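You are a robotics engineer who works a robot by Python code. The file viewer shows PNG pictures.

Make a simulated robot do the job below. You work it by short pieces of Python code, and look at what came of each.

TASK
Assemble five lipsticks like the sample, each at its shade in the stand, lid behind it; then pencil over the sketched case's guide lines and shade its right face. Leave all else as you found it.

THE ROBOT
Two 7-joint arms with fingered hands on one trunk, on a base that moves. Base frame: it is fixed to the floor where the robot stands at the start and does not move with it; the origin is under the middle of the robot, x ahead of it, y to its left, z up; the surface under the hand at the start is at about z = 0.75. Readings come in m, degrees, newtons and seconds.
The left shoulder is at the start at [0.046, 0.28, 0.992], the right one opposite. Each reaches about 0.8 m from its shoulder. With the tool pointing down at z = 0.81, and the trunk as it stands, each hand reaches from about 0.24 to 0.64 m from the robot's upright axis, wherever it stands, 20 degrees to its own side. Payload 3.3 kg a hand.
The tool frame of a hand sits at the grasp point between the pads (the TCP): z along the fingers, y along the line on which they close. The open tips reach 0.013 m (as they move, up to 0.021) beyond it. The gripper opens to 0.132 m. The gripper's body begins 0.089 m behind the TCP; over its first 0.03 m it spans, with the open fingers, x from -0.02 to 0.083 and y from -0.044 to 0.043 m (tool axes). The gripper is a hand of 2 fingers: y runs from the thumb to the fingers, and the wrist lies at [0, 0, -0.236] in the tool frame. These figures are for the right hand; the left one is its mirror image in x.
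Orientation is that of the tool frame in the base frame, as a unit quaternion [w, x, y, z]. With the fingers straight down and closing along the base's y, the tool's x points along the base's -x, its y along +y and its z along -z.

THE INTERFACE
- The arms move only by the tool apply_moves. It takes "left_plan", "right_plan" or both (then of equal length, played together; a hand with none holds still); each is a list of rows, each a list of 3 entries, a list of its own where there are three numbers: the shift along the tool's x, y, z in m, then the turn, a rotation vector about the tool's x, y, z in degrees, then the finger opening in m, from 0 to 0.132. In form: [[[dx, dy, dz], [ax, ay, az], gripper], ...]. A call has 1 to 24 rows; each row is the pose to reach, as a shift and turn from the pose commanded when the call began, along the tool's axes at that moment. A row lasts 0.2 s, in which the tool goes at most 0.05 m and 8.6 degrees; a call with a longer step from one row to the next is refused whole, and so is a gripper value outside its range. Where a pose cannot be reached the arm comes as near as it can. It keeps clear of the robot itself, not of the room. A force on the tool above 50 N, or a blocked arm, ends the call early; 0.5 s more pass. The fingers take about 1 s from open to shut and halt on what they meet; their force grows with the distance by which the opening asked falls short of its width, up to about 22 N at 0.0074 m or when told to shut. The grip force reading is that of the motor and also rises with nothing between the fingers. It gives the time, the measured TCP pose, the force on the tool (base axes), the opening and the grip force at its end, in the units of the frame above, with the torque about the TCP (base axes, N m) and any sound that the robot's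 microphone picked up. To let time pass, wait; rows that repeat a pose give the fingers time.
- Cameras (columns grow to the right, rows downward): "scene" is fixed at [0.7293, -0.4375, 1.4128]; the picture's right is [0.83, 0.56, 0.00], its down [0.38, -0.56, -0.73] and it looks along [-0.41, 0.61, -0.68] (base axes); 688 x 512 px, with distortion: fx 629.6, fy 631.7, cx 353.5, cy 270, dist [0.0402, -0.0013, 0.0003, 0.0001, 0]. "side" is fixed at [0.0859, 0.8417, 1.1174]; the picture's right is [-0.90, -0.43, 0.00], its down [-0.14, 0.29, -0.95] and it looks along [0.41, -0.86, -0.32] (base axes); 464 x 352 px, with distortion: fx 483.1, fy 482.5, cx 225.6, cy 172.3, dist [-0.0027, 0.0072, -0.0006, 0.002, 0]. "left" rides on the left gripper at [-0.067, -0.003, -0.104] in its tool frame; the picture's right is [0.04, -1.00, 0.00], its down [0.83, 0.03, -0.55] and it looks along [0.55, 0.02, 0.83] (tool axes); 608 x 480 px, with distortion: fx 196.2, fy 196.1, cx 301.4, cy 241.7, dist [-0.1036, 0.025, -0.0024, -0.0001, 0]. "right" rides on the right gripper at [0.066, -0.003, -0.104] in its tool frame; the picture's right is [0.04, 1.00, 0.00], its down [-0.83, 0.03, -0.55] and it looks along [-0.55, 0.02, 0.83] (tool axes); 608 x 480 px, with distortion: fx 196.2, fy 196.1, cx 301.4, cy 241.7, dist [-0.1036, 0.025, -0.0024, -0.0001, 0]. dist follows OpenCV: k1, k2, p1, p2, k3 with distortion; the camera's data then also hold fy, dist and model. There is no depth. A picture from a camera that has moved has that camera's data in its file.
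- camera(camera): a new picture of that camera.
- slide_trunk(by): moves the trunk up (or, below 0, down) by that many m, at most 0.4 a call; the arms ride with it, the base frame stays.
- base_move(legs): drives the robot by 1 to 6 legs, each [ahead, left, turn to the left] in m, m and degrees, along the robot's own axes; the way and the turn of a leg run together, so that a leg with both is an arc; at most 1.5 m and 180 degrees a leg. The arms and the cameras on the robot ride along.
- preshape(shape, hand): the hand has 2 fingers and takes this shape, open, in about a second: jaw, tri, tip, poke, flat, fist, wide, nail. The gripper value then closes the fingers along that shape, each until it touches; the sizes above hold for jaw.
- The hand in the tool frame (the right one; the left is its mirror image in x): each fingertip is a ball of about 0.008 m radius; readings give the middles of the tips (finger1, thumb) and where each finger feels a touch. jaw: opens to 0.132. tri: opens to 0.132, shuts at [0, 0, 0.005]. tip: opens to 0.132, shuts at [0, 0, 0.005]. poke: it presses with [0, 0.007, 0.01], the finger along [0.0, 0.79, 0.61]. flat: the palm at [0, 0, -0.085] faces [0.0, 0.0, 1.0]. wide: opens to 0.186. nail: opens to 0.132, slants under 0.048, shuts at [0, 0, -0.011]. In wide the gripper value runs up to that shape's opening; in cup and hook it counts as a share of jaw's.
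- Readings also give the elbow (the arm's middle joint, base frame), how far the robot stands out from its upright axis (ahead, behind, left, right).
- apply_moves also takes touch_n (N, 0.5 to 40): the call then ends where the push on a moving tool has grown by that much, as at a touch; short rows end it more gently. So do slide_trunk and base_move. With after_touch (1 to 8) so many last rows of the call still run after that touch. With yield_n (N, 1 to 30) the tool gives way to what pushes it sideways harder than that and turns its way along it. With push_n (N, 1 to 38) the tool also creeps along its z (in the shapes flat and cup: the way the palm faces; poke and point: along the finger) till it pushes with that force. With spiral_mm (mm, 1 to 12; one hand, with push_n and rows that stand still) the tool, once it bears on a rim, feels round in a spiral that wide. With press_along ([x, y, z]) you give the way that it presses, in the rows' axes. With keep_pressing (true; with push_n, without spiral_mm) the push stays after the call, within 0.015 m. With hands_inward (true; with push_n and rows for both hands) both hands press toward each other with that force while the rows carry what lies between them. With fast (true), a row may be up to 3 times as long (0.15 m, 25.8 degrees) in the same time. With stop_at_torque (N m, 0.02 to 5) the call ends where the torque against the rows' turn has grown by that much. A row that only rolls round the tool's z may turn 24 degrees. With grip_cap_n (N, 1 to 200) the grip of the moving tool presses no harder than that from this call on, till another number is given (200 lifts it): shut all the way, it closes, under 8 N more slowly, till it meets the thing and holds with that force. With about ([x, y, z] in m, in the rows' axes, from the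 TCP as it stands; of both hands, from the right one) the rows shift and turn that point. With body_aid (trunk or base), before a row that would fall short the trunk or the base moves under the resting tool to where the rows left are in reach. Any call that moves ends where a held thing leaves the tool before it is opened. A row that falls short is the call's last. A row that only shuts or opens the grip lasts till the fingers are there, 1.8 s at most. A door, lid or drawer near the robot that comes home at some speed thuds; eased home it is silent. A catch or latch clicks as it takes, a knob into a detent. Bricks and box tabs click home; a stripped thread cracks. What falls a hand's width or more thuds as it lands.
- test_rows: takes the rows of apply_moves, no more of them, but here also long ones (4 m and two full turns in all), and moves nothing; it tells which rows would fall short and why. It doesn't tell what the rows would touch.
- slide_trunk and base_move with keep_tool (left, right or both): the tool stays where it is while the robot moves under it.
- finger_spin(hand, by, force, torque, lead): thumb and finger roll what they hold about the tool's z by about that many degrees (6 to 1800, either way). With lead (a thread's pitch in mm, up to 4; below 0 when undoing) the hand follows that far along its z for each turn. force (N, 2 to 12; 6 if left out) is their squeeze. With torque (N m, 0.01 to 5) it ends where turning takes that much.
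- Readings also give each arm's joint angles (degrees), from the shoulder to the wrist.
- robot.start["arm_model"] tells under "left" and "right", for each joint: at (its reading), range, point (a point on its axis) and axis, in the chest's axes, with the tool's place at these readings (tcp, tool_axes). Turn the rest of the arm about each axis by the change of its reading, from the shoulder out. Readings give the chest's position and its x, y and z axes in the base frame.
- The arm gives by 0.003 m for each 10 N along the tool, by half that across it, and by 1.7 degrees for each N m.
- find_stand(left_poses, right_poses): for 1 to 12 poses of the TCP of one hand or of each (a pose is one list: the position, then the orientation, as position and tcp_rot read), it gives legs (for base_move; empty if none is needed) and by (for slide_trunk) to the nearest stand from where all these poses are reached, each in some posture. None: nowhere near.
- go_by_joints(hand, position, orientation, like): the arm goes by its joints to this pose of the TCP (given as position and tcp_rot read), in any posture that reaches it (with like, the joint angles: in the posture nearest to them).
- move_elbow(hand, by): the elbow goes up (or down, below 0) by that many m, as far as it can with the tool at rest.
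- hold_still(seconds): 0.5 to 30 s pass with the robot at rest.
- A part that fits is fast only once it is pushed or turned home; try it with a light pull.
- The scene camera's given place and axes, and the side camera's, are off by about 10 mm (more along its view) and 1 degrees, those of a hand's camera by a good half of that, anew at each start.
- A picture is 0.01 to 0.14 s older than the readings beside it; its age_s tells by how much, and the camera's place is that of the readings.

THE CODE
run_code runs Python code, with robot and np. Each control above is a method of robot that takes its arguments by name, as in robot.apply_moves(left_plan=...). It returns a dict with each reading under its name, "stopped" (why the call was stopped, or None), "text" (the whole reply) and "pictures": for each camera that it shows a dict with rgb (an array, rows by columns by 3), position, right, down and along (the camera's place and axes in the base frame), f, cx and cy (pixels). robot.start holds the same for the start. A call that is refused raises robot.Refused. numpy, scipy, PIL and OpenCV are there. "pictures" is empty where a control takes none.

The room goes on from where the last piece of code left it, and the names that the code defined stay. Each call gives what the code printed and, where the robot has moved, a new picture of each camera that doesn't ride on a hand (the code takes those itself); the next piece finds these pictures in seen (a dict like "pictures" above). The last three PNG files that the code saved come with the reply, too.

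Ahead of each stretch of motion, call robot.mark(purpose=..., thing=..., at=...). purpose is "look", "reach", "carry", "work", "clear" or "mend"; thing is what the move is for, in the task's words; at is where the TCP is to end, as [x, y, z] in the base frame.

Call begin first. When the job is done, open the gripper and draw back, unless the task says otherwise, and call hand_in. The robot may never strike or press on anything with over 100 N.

Request:
begin()

```text
The code runs in /workdir/runs/start0.
time: 0.0
left_position: [0.4315, 0.2196, 0.9314]
left_tcp_rot: [-0.001, 0.001, 1.0, -0.001]
left_contact_force: [0.4, -0.3, 0.5]
left_ft_torque: [-0.02, 0.0, 0.01]
left_gripper_width: 0.1319
left_gripper_force: 0.3
left_shape: jaw
left_fingertips: [[0.0004, 0.0736, 0.005], [0.0007, -0.0749, 0.0053]]
left_joint angles: [148.3, 13.7, -123.8, 80.4, -83.8, 51.0, -125.8]
left_elbow: [0.2423, 0.3259, 1.2074]
right_position: [0.384, -0.144, 0.9688]
right_tcp_rot: [0.0, 0.0, 1.0, -0.001]
right_contact_force: [0.8, -0.1, 1.4]
right_ft_torque: [0.02, 0.03, 0.01]
right_gripper_width: 0.1318
right_gripper_force: 0.1
right_shape: jaw
right_fingertips: [[-0.0006, 0.0742, 0.0045], [0.0, -0.0736, 0.0049]]
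right_joint angles: [154.8, 6.0, -116.5, 83.0, -83.8, 58.4, 66.0]
right_elbow: [0.214, -0.2856, 1.2325]
trunk travel left (down, up): [-0.275, 0.486]
robot x, y, heading: [0.0002, -0.001, -0.1]
stands out: [0.523, 0.28, 0.4, 0.353]
chest position: [0.0305, -0.0005, 0.992]
chest axes: [[0.9916, 0.0, -0.1291], [0.0, 1.0, -0.0003], [0.1291, 0.0003, 0.9916]]
at 0 s; pictures: scene, side
```

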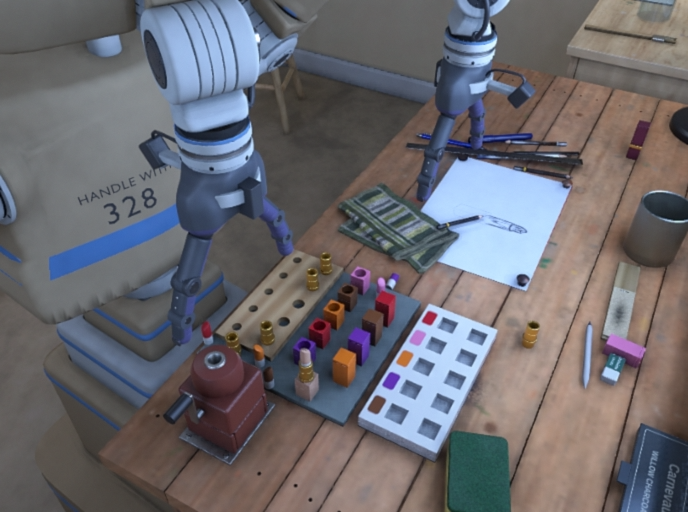

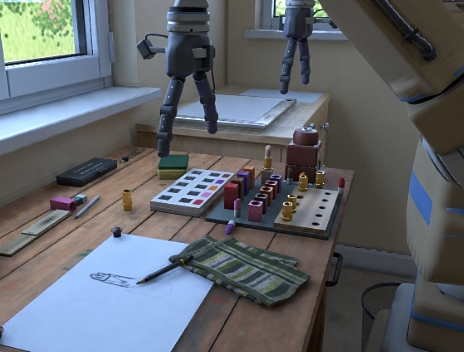

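```python
from PIL import Image
import cv2, os
print(os.getcwd())
print(robot.start.keys())
P={}
for c in ['scene','side','left','right']:
    r=robot.camera(camera=c)
    P[c]=r['pictures'][c]
    print(c,{k:v for k,v in P[c].items() if k!='rgb'})
def save(img,name,box=None,s=1):
    im=Image.fromarray(img)
    if box: im=im.crop(box)
    im=im.resize((int(im.width*s),int(im.height*s)),Image.LANCZOS)
    im.save(name)
save(P['scene']['rgb'],'a.png',(160,230,560,480),3.5)
save(P['left']['rgb'],'l.png',None,2)
save(P['right']['rgb'],'r.png',None,2)
print(robot.start['arm_model'])
```

```text
/workdir/runs/start0
dict_keys(['stopped', 'text', 'time', 'left_position', 'left_tcp_rot', 'left_contact_force', 'left_ft_torque', 'left_gripper_width', 'left_gripper_force', 'left_shape', 'left_fingertips', 'left_joint angles', 'left_elbow', 'right_position', 'right_tcp_rot', 'right_contact_force', 'right_ft_torque', 'right_gripper_width', 'right_gripper_force', 'right_shape', 'right_fingertips', 'right_joint angles', 'right_elbow', 'trunk travel left (down, up)', 'robot x, y, heading', 'stands out', 'chest position', 'chest axes', 'pictures', 'arm_model'])
scene {'position': array([ 0.7293, -0.4375,  1.4128]), 'right': array([0.8263, 0.5633, 0.    ]), 'down': array([ 0.3823, -0.5609, -0.7343]), 'along': array([-0.4136,  0.6068, -0.6788]), 'f': 629.6, 'cx': 353.5, 'cy': 270.0, 'fy': 631.7, 'dist': array([ 0.0402, -0.0013,  0.0003,  0.0001,  0.    ]), 'model': 'radial', 'age_s': 0.028}
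side {'position': array([0.0859, 0.8417, 1.1174]), 'right': array([-0.9031, -0.4293,  0.    ]), 'down': array([-0.1378,  0.2899, -0.9471]), 'along': array([ 0.4066, -0.8554, -0.321 ]), 'f': 483.1, 'cx': 225.6, 'cy': 172.3, 'fy': 482.5, 'dist': array([-0.0027,  0.0072, -0.0006,  0.002 ,  0.    ]), 'model': 'radial', 'age_s': 0.039}
left {'position': array([0.4994, 0.216 , 1.0373]), 'right': array([-4.140e-02, -9.992e-01, -4.000e-04]), 'down': array([-0.8326,  0.0343,  0.5529]), 'along': array([-0.5524,  0.0233, -0.8333]), 'f': 196.2, 'cx': 301.4, 'cy': 241.7, 'fy': 196.1, 'dist': array([-1.036e-01,  2.500e-02, -2.400e-03, -1.000e-04,  0.000e+00]), 'model': 'radial', 'age_s': 0.017}
right {'position': array([ 0.3172, -0.1465,  1.0734]), 'right': array([-4.000e-02,  9.992e-01,  2.000e-04]), 'down': array([0.8334, 0.0332, 0.5517]), 'along': array([ 0.5512,  0.0223, -0.8341]), 'f': 196.2, 'cx': 301.4, 'cy': 241.7, 'fy': 196.1, 'dist': array([-1.036e-01,  2.500e-02, -2.400e-03, -1.000e-04,  0.000e+00]), 'model': 'radial', 'age_s': 0.021}
{'left': {'at': [148.28, 13.66, -123.75, 80.38, -83.77, 50.96, -125.77], 'range': [[-66.0, 170.0], [-23.0, 147.0], [-147.0, 147.0], [2.0, 144.0], [-84.0, 84.0], [-115.0, 115.0], [-172.0, 172.0]], 'point': [[0.0158, 0.2138, 0.0006], [0.0158, 0.2799, 0.0007], [0.0601, 0.3005, 0.0731], [0.1799, 0.3257, 0.2385], [0.3206, 0.1862, 0.2656], [0.3707, 0.2184, 0.2274], [0.378, 0.2185, 0.1728]], 'axis': [[0.0, -1.0, -0.0003], [-0.8528, -0.0002, 0.5222], [-0.5075, -0.236, -0.8287], [0.6405, 0.5401, -0.546], [-0.4039, -0.3677, -0.8376], [-0.5798, 0.8112, -0.0765], [-0.1319, -0.0009, 0.9913]], 'slides': [False, False, False, False, False, False, False], 'tcp': [0.4019, 0.2186, -0.0069], 'tool_axes': [[-0.9913, -0.0003, -0.1319], [-0.0004, 1.0, 0.0008], [0.1319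, 0.0009, -0.9913]]}, 'right': {'at': [154.81, 6.01, -116.47, 83.01, -83.79, 58.38, 66.04], 'range': [[-66.0, 170.0], [-23.0, 147.0], [-147.0, 147.0], [2.0, 144.0], [-84.0, 84.0], [-115.0, 115.0], [-172.0, 172.0]], 'point': [[0.0158, -0.2145, 0.0005], [0.0158, -0.2806, 0.0005], [0.0524, -0.2897, 0.0792], [0.1505, -0.2859, 0.2601], [0.2581, -0.1195, 0.2873], [0.3176, -0.144, 0.2578], [0.3248, -0.144, 0.2033]], 'axis': [[0.0, -1.0, -0.0003], [0.9067, 0.0002, -0.4218], [0.4195, -0.105, 0.9017], [-0.792, 0.4431, 0.4201], [0.3624, -0.2125, 0.9075], [0.4028, 0.9138, 0.0531], [0.132, -0.0005, -0.9913]], 'slides': [False, False, False, False, False, False, False], 'tcp': [0.3487, -0.1441, 0.0236], 'tool_axes': [[-0.9913, 0.0002, -0.132], [0.0003, 1.0, -0.0005], [0.132, -0.0005, -0.9913]]}}
at 0 s; pictures: a.png, l.png, r.png
```

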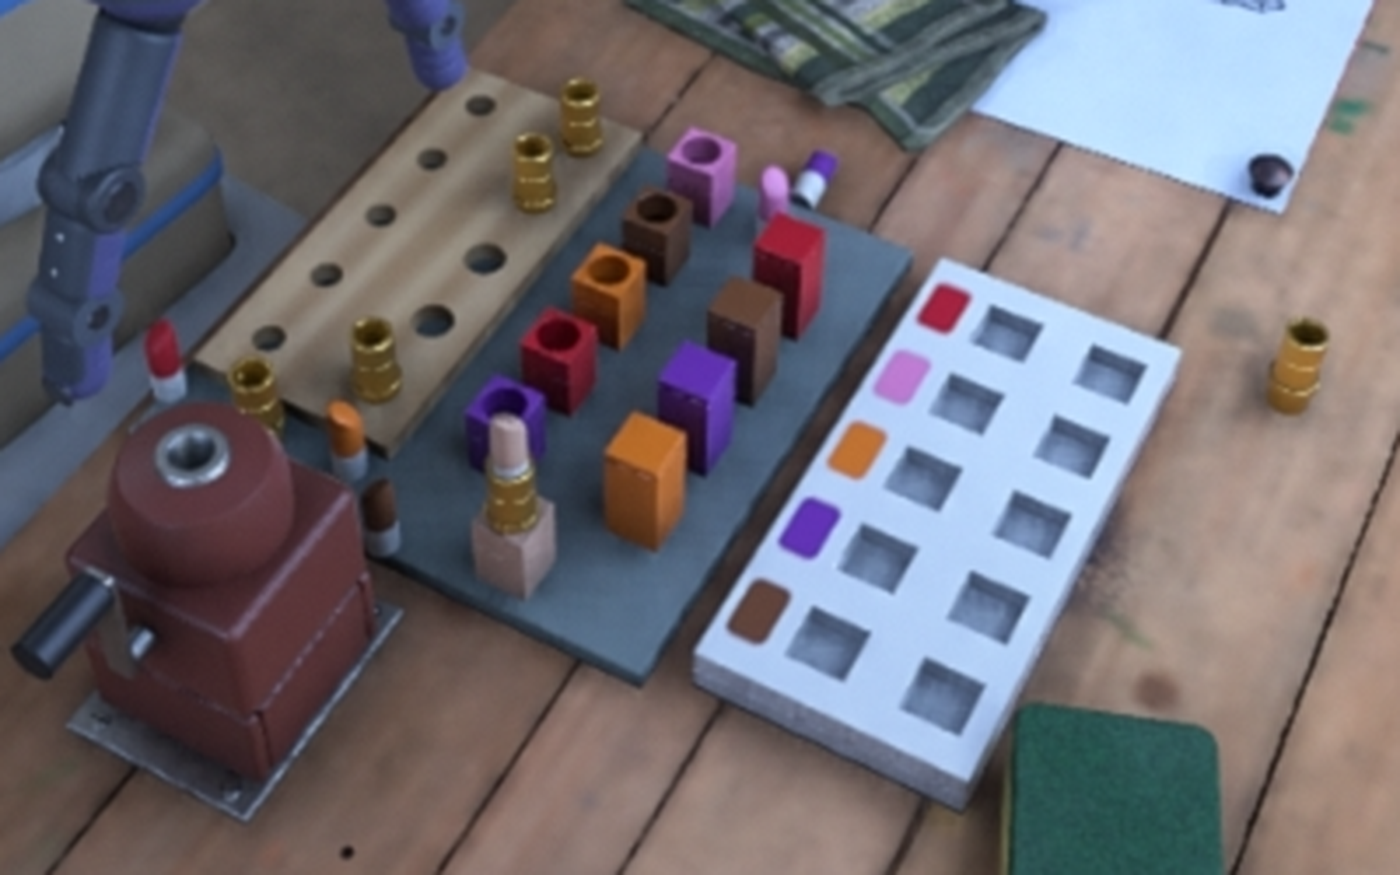

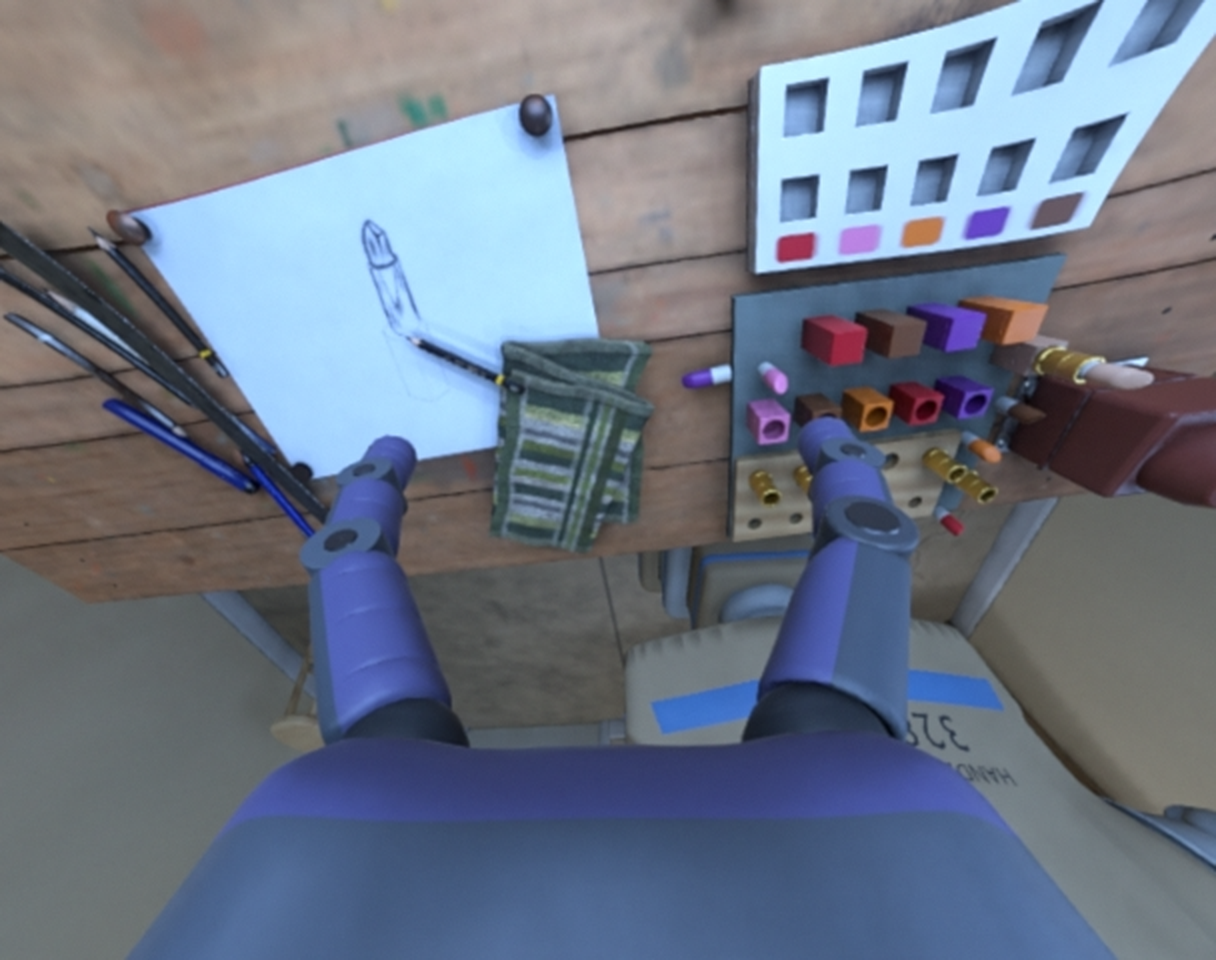

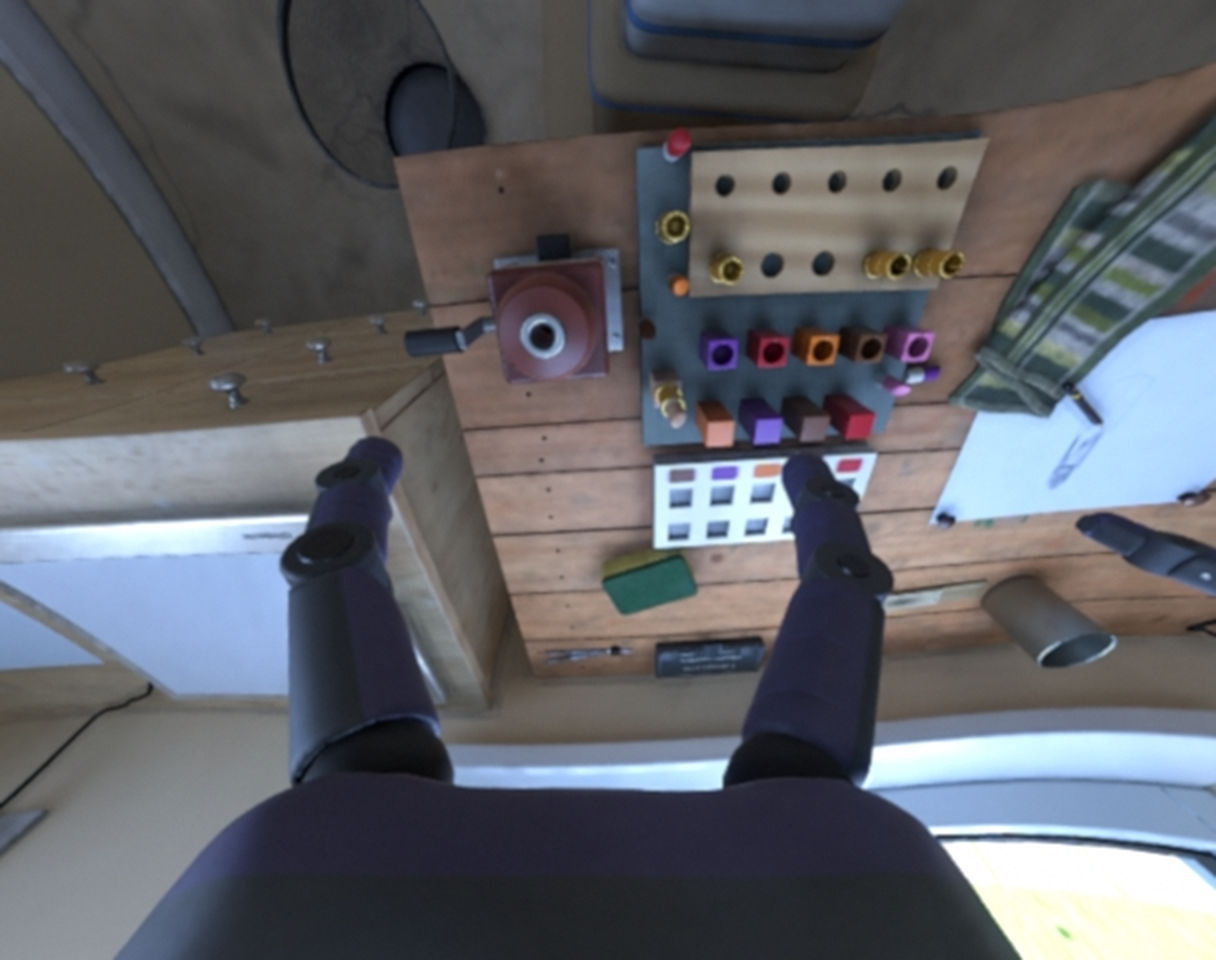

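```python
def snap(c,n=6):
    acc=None
    for i in range(n):
        p=robot.camera(camera=c)['pictures'][c]
        acc=p['rgb'].astype(float) if acc is None else acc+p['rgb']
    p=dict(p); p['f32']=acc/n; p['rgb']=np.clip(acc/n+.5,0,255).astype(np.uint8); p['name']=c
    return p
P0={c:snap(c,10) for c in ['scene','side','left','right']}
save(P0['scene']['rgb'],'a.png',(480,200,688,440),5)
save(P0['scene']['rgb'],'b.png',(380,100,688,310),4.5)
save(P0['side']['rgb'],'c.png',(30,110,370,330),4)
```

```text
at 0 s; pictures: a.png, b.png, c.png
```

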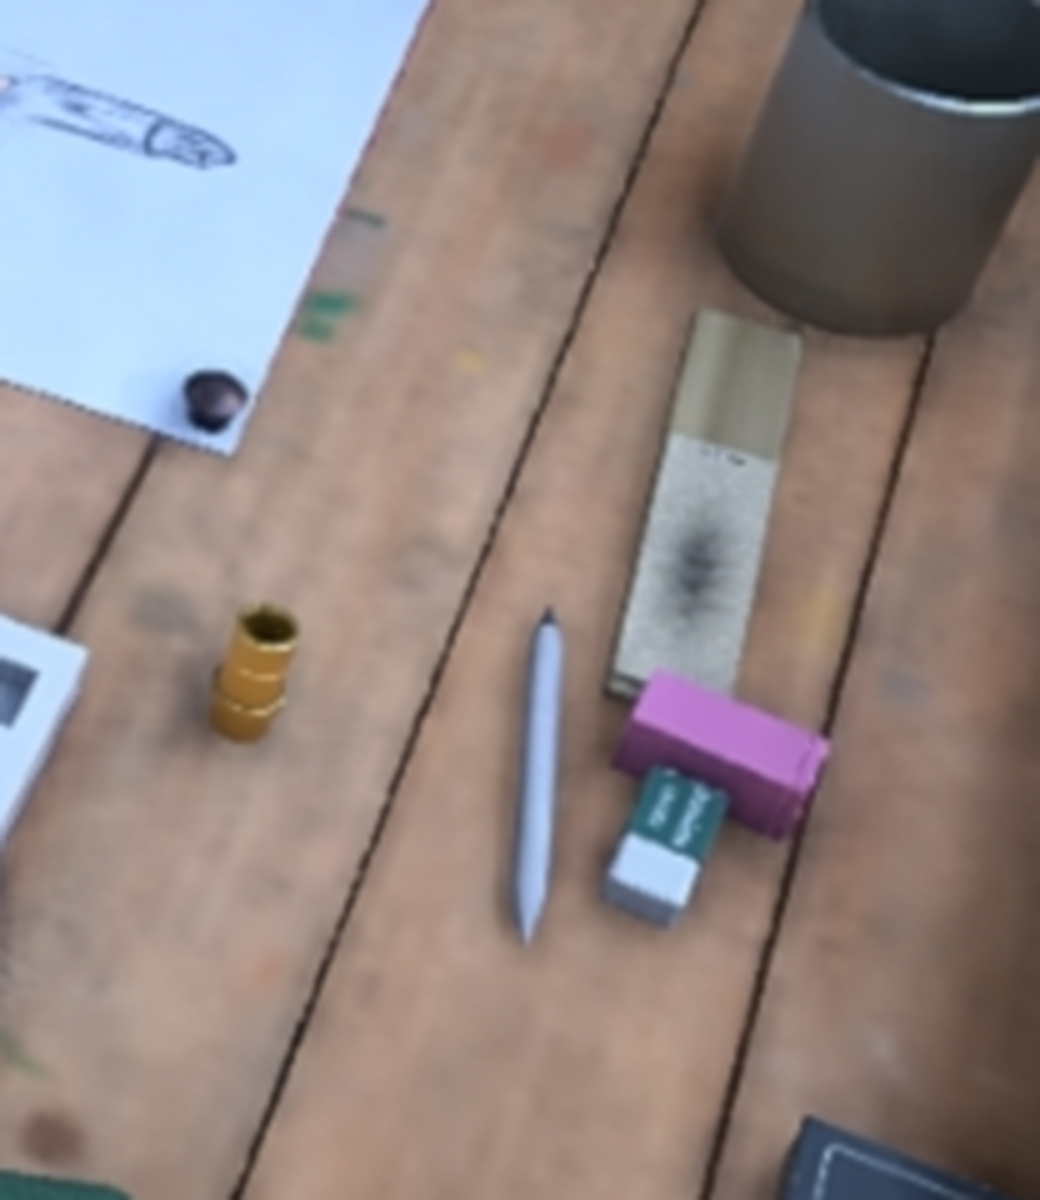

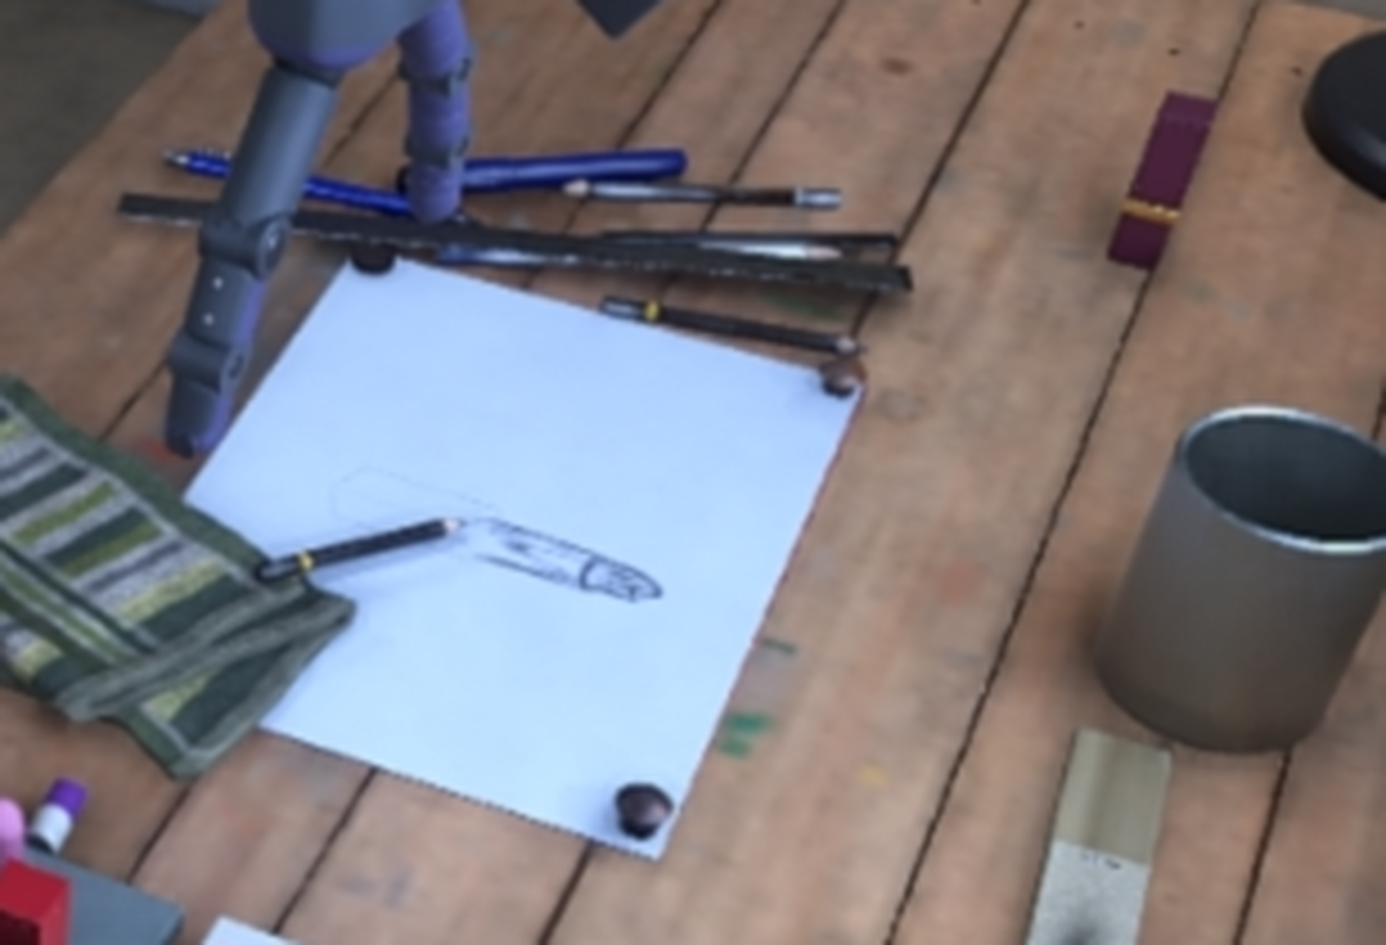

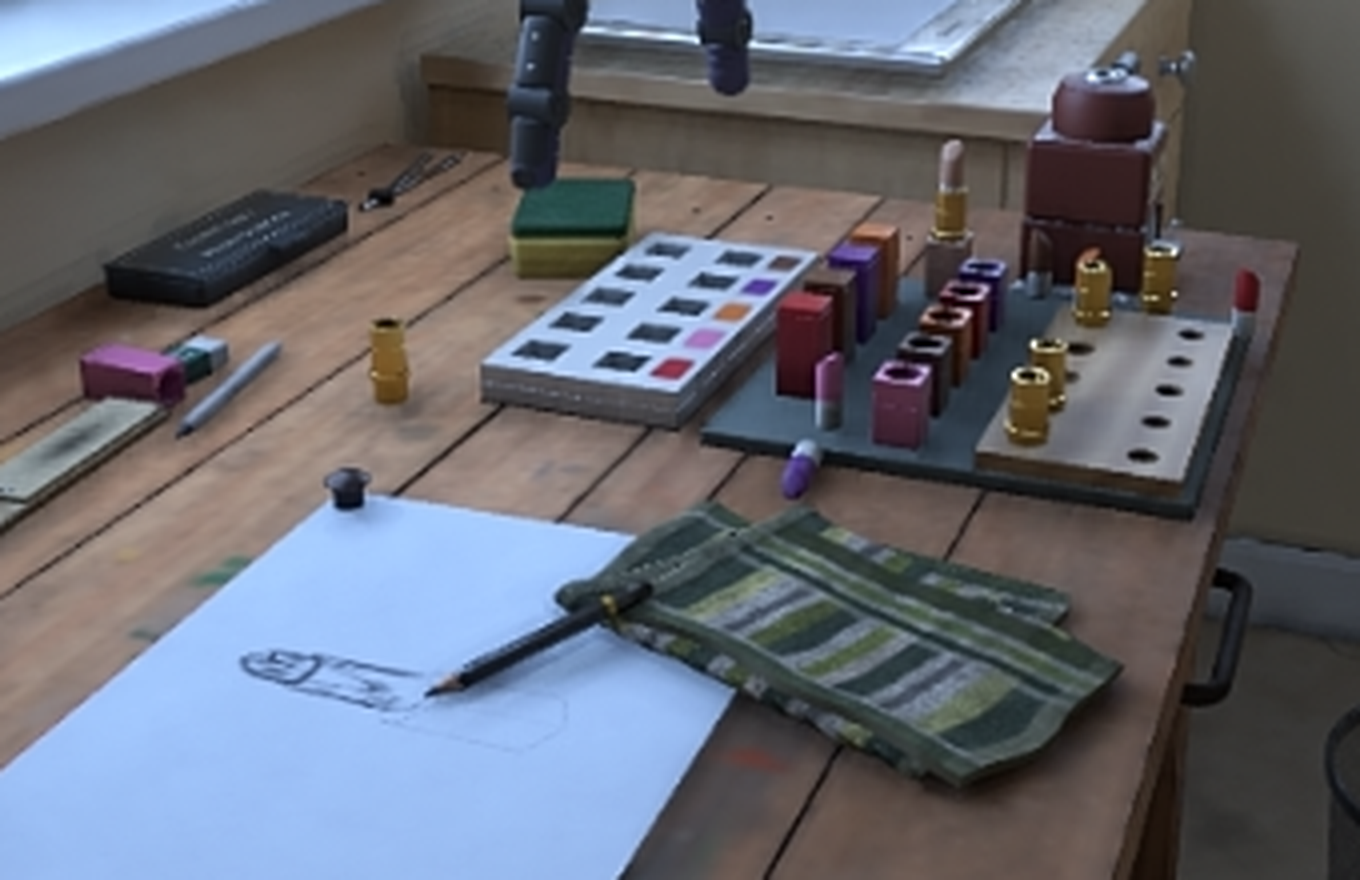

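```python
from PIL import ImageDraw
def zoom(p,name,box,s,step=10,pts=None,lines=None,gamma=1.0):
    img=p['rgb']
    if gamma!=1.0: img=(255*(np.clip(p.get('f32',img),0,255)/255.)**gamma).astype(np.uint8)
    x0,y0,x1,y1=box
    im=Image.fromarray(img).crop(box).resize((int((x1-x0)*s),int((y1-y0)*s)),Image.BICUBIC)
    d=ImageDraw.Draw(im)
    T=lambda u,v:((u+.5-x0)*s,(v+.5-y0)*s)
    if step:
        for u in range((x0//step+1)*step,x1,step):
            X=T(u,0)[0]; d.line([(X,0),(X,8)],fill=(255,255,0)); d.text((X+2,8),str(u),fill=(255,255,0))
        for v in range((y0//step+1)*step,y1,step):
            Y=T(0,v)[1]; d.line([(0,Y),(8,Y)],fill=(255,255,0)); d.text((10,Y-5),str(v),fill=(255,255,0))
    if pts is not None:
        for q in pts:
            X,Y=T(q[0],q[1]); d.line([(X-4,Y),(X+4,Y)],fill=(0,255,0)); d.line([(X,Y-4),(X,Y+4)],fill=(0,255,0))
    if lines is not None:
        for L in lines:
            d.line([T(q[0],q[1]) for q in L],fill=(0,255,0))
    im.save(name)
zoom(P0['right'],'a.png',(305,55,505,285),5,gamma=.8)
zoom(P0['left'],'b.png',(330,0,608,280),4.2,gamma=.9)
zoom(P0['side'],'c.png',(140,135,360,245),6,gamma=.7)
```

```text
at 0 s; pictures: a.png, b.png, c.png
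```

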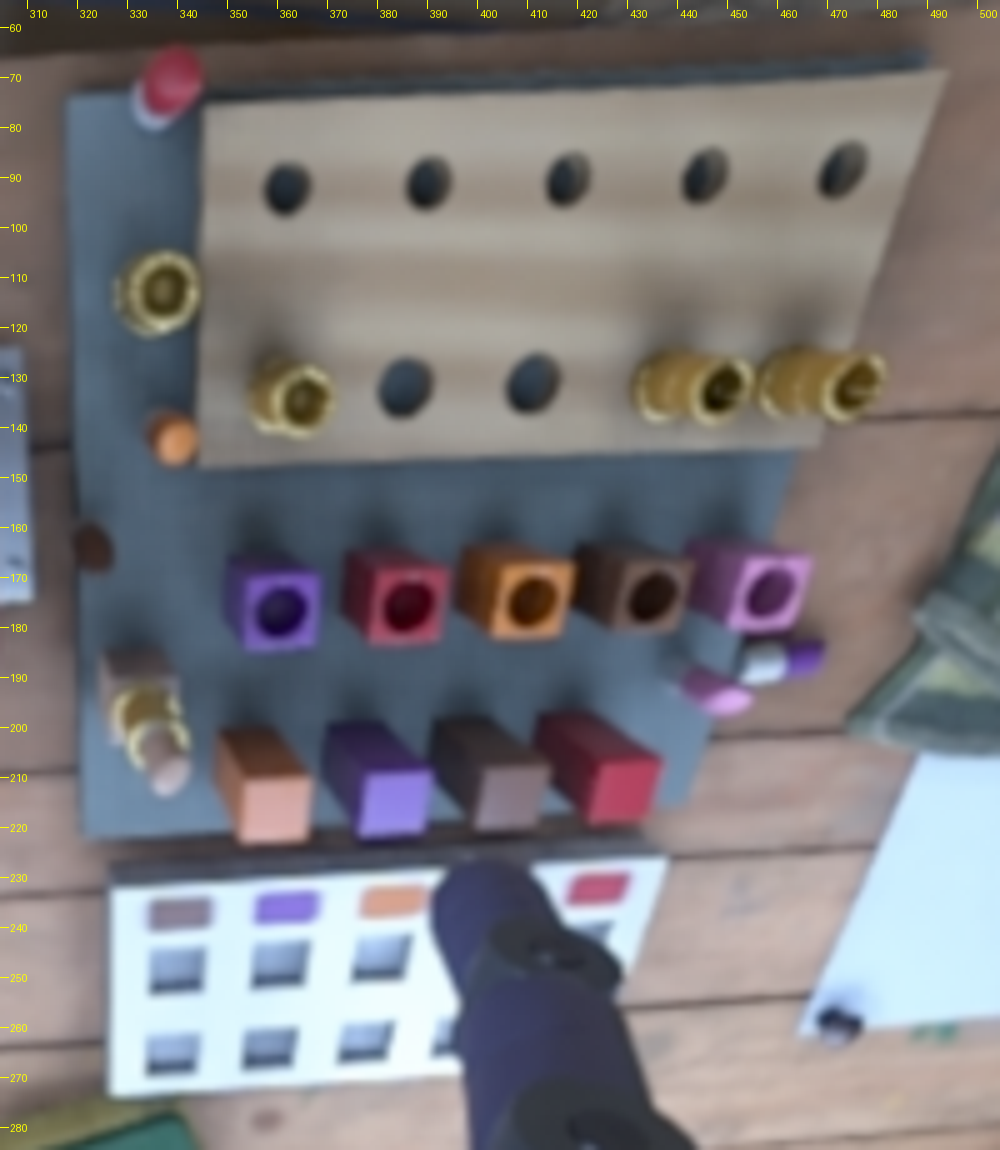

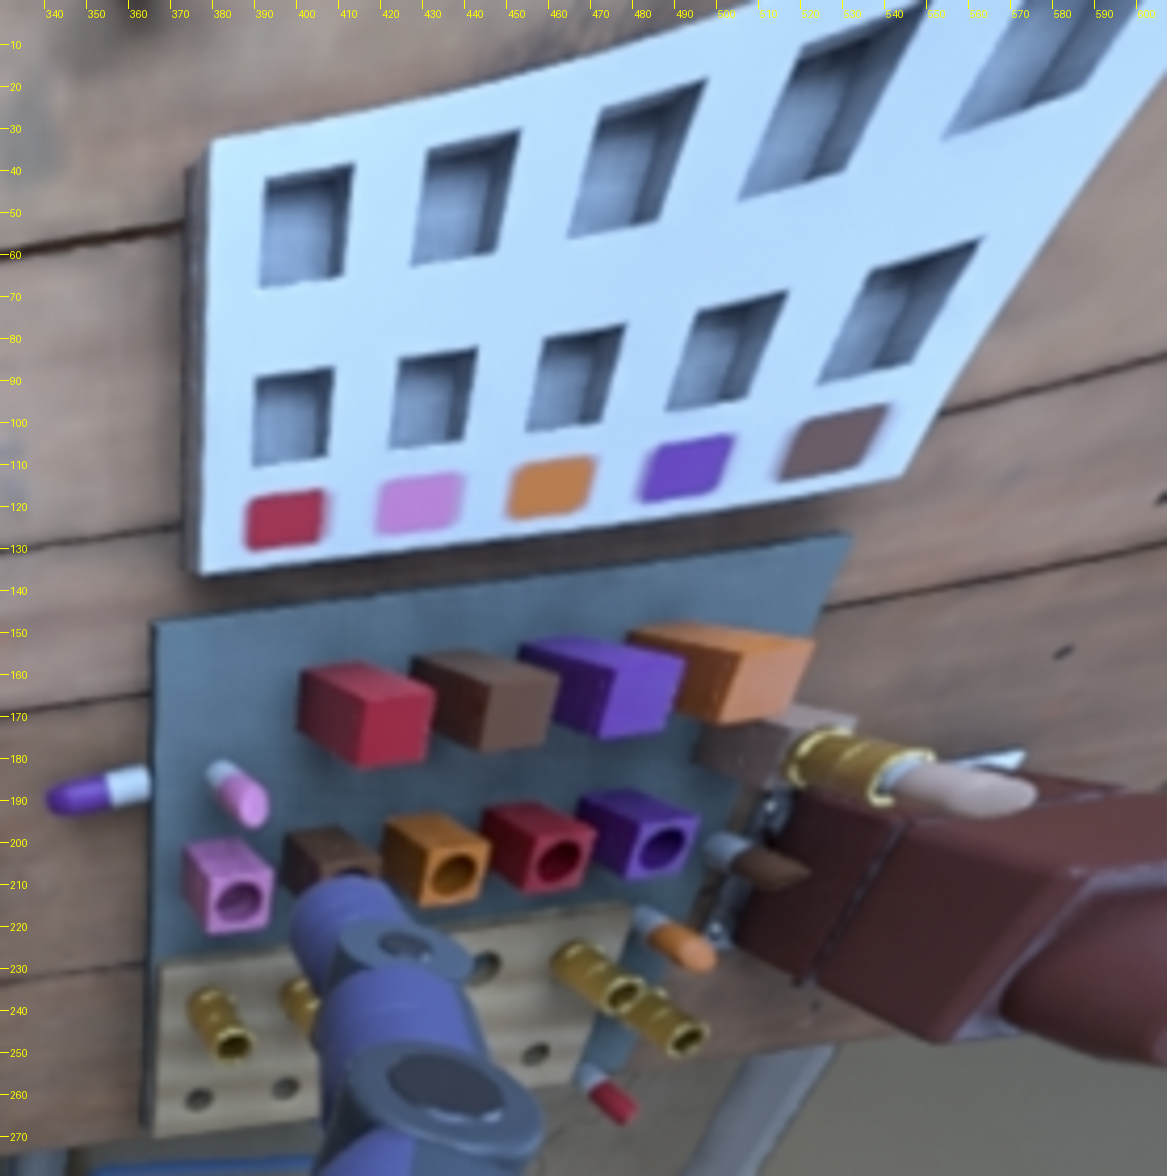

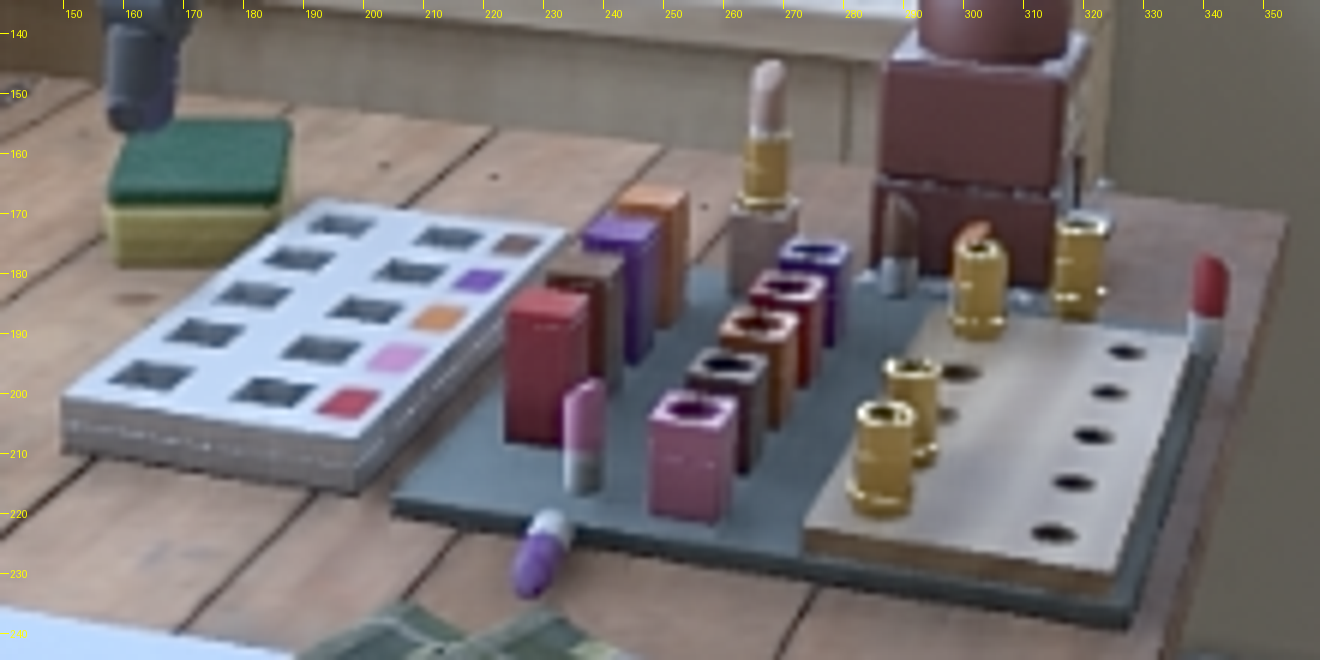

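```python
zoom(P0['scene'],'a.png',(190,240,370,400),7,gamma=.8)
zoom(P0['scene'],'b.png',(335,260,555,465),6,gamma=1)
zoom(P0['left'],'c.png',(30,30,330,260),4.5,gamma=1.2)
```

```text
at 0 s; pictures: a.png, b.png, c.png
```

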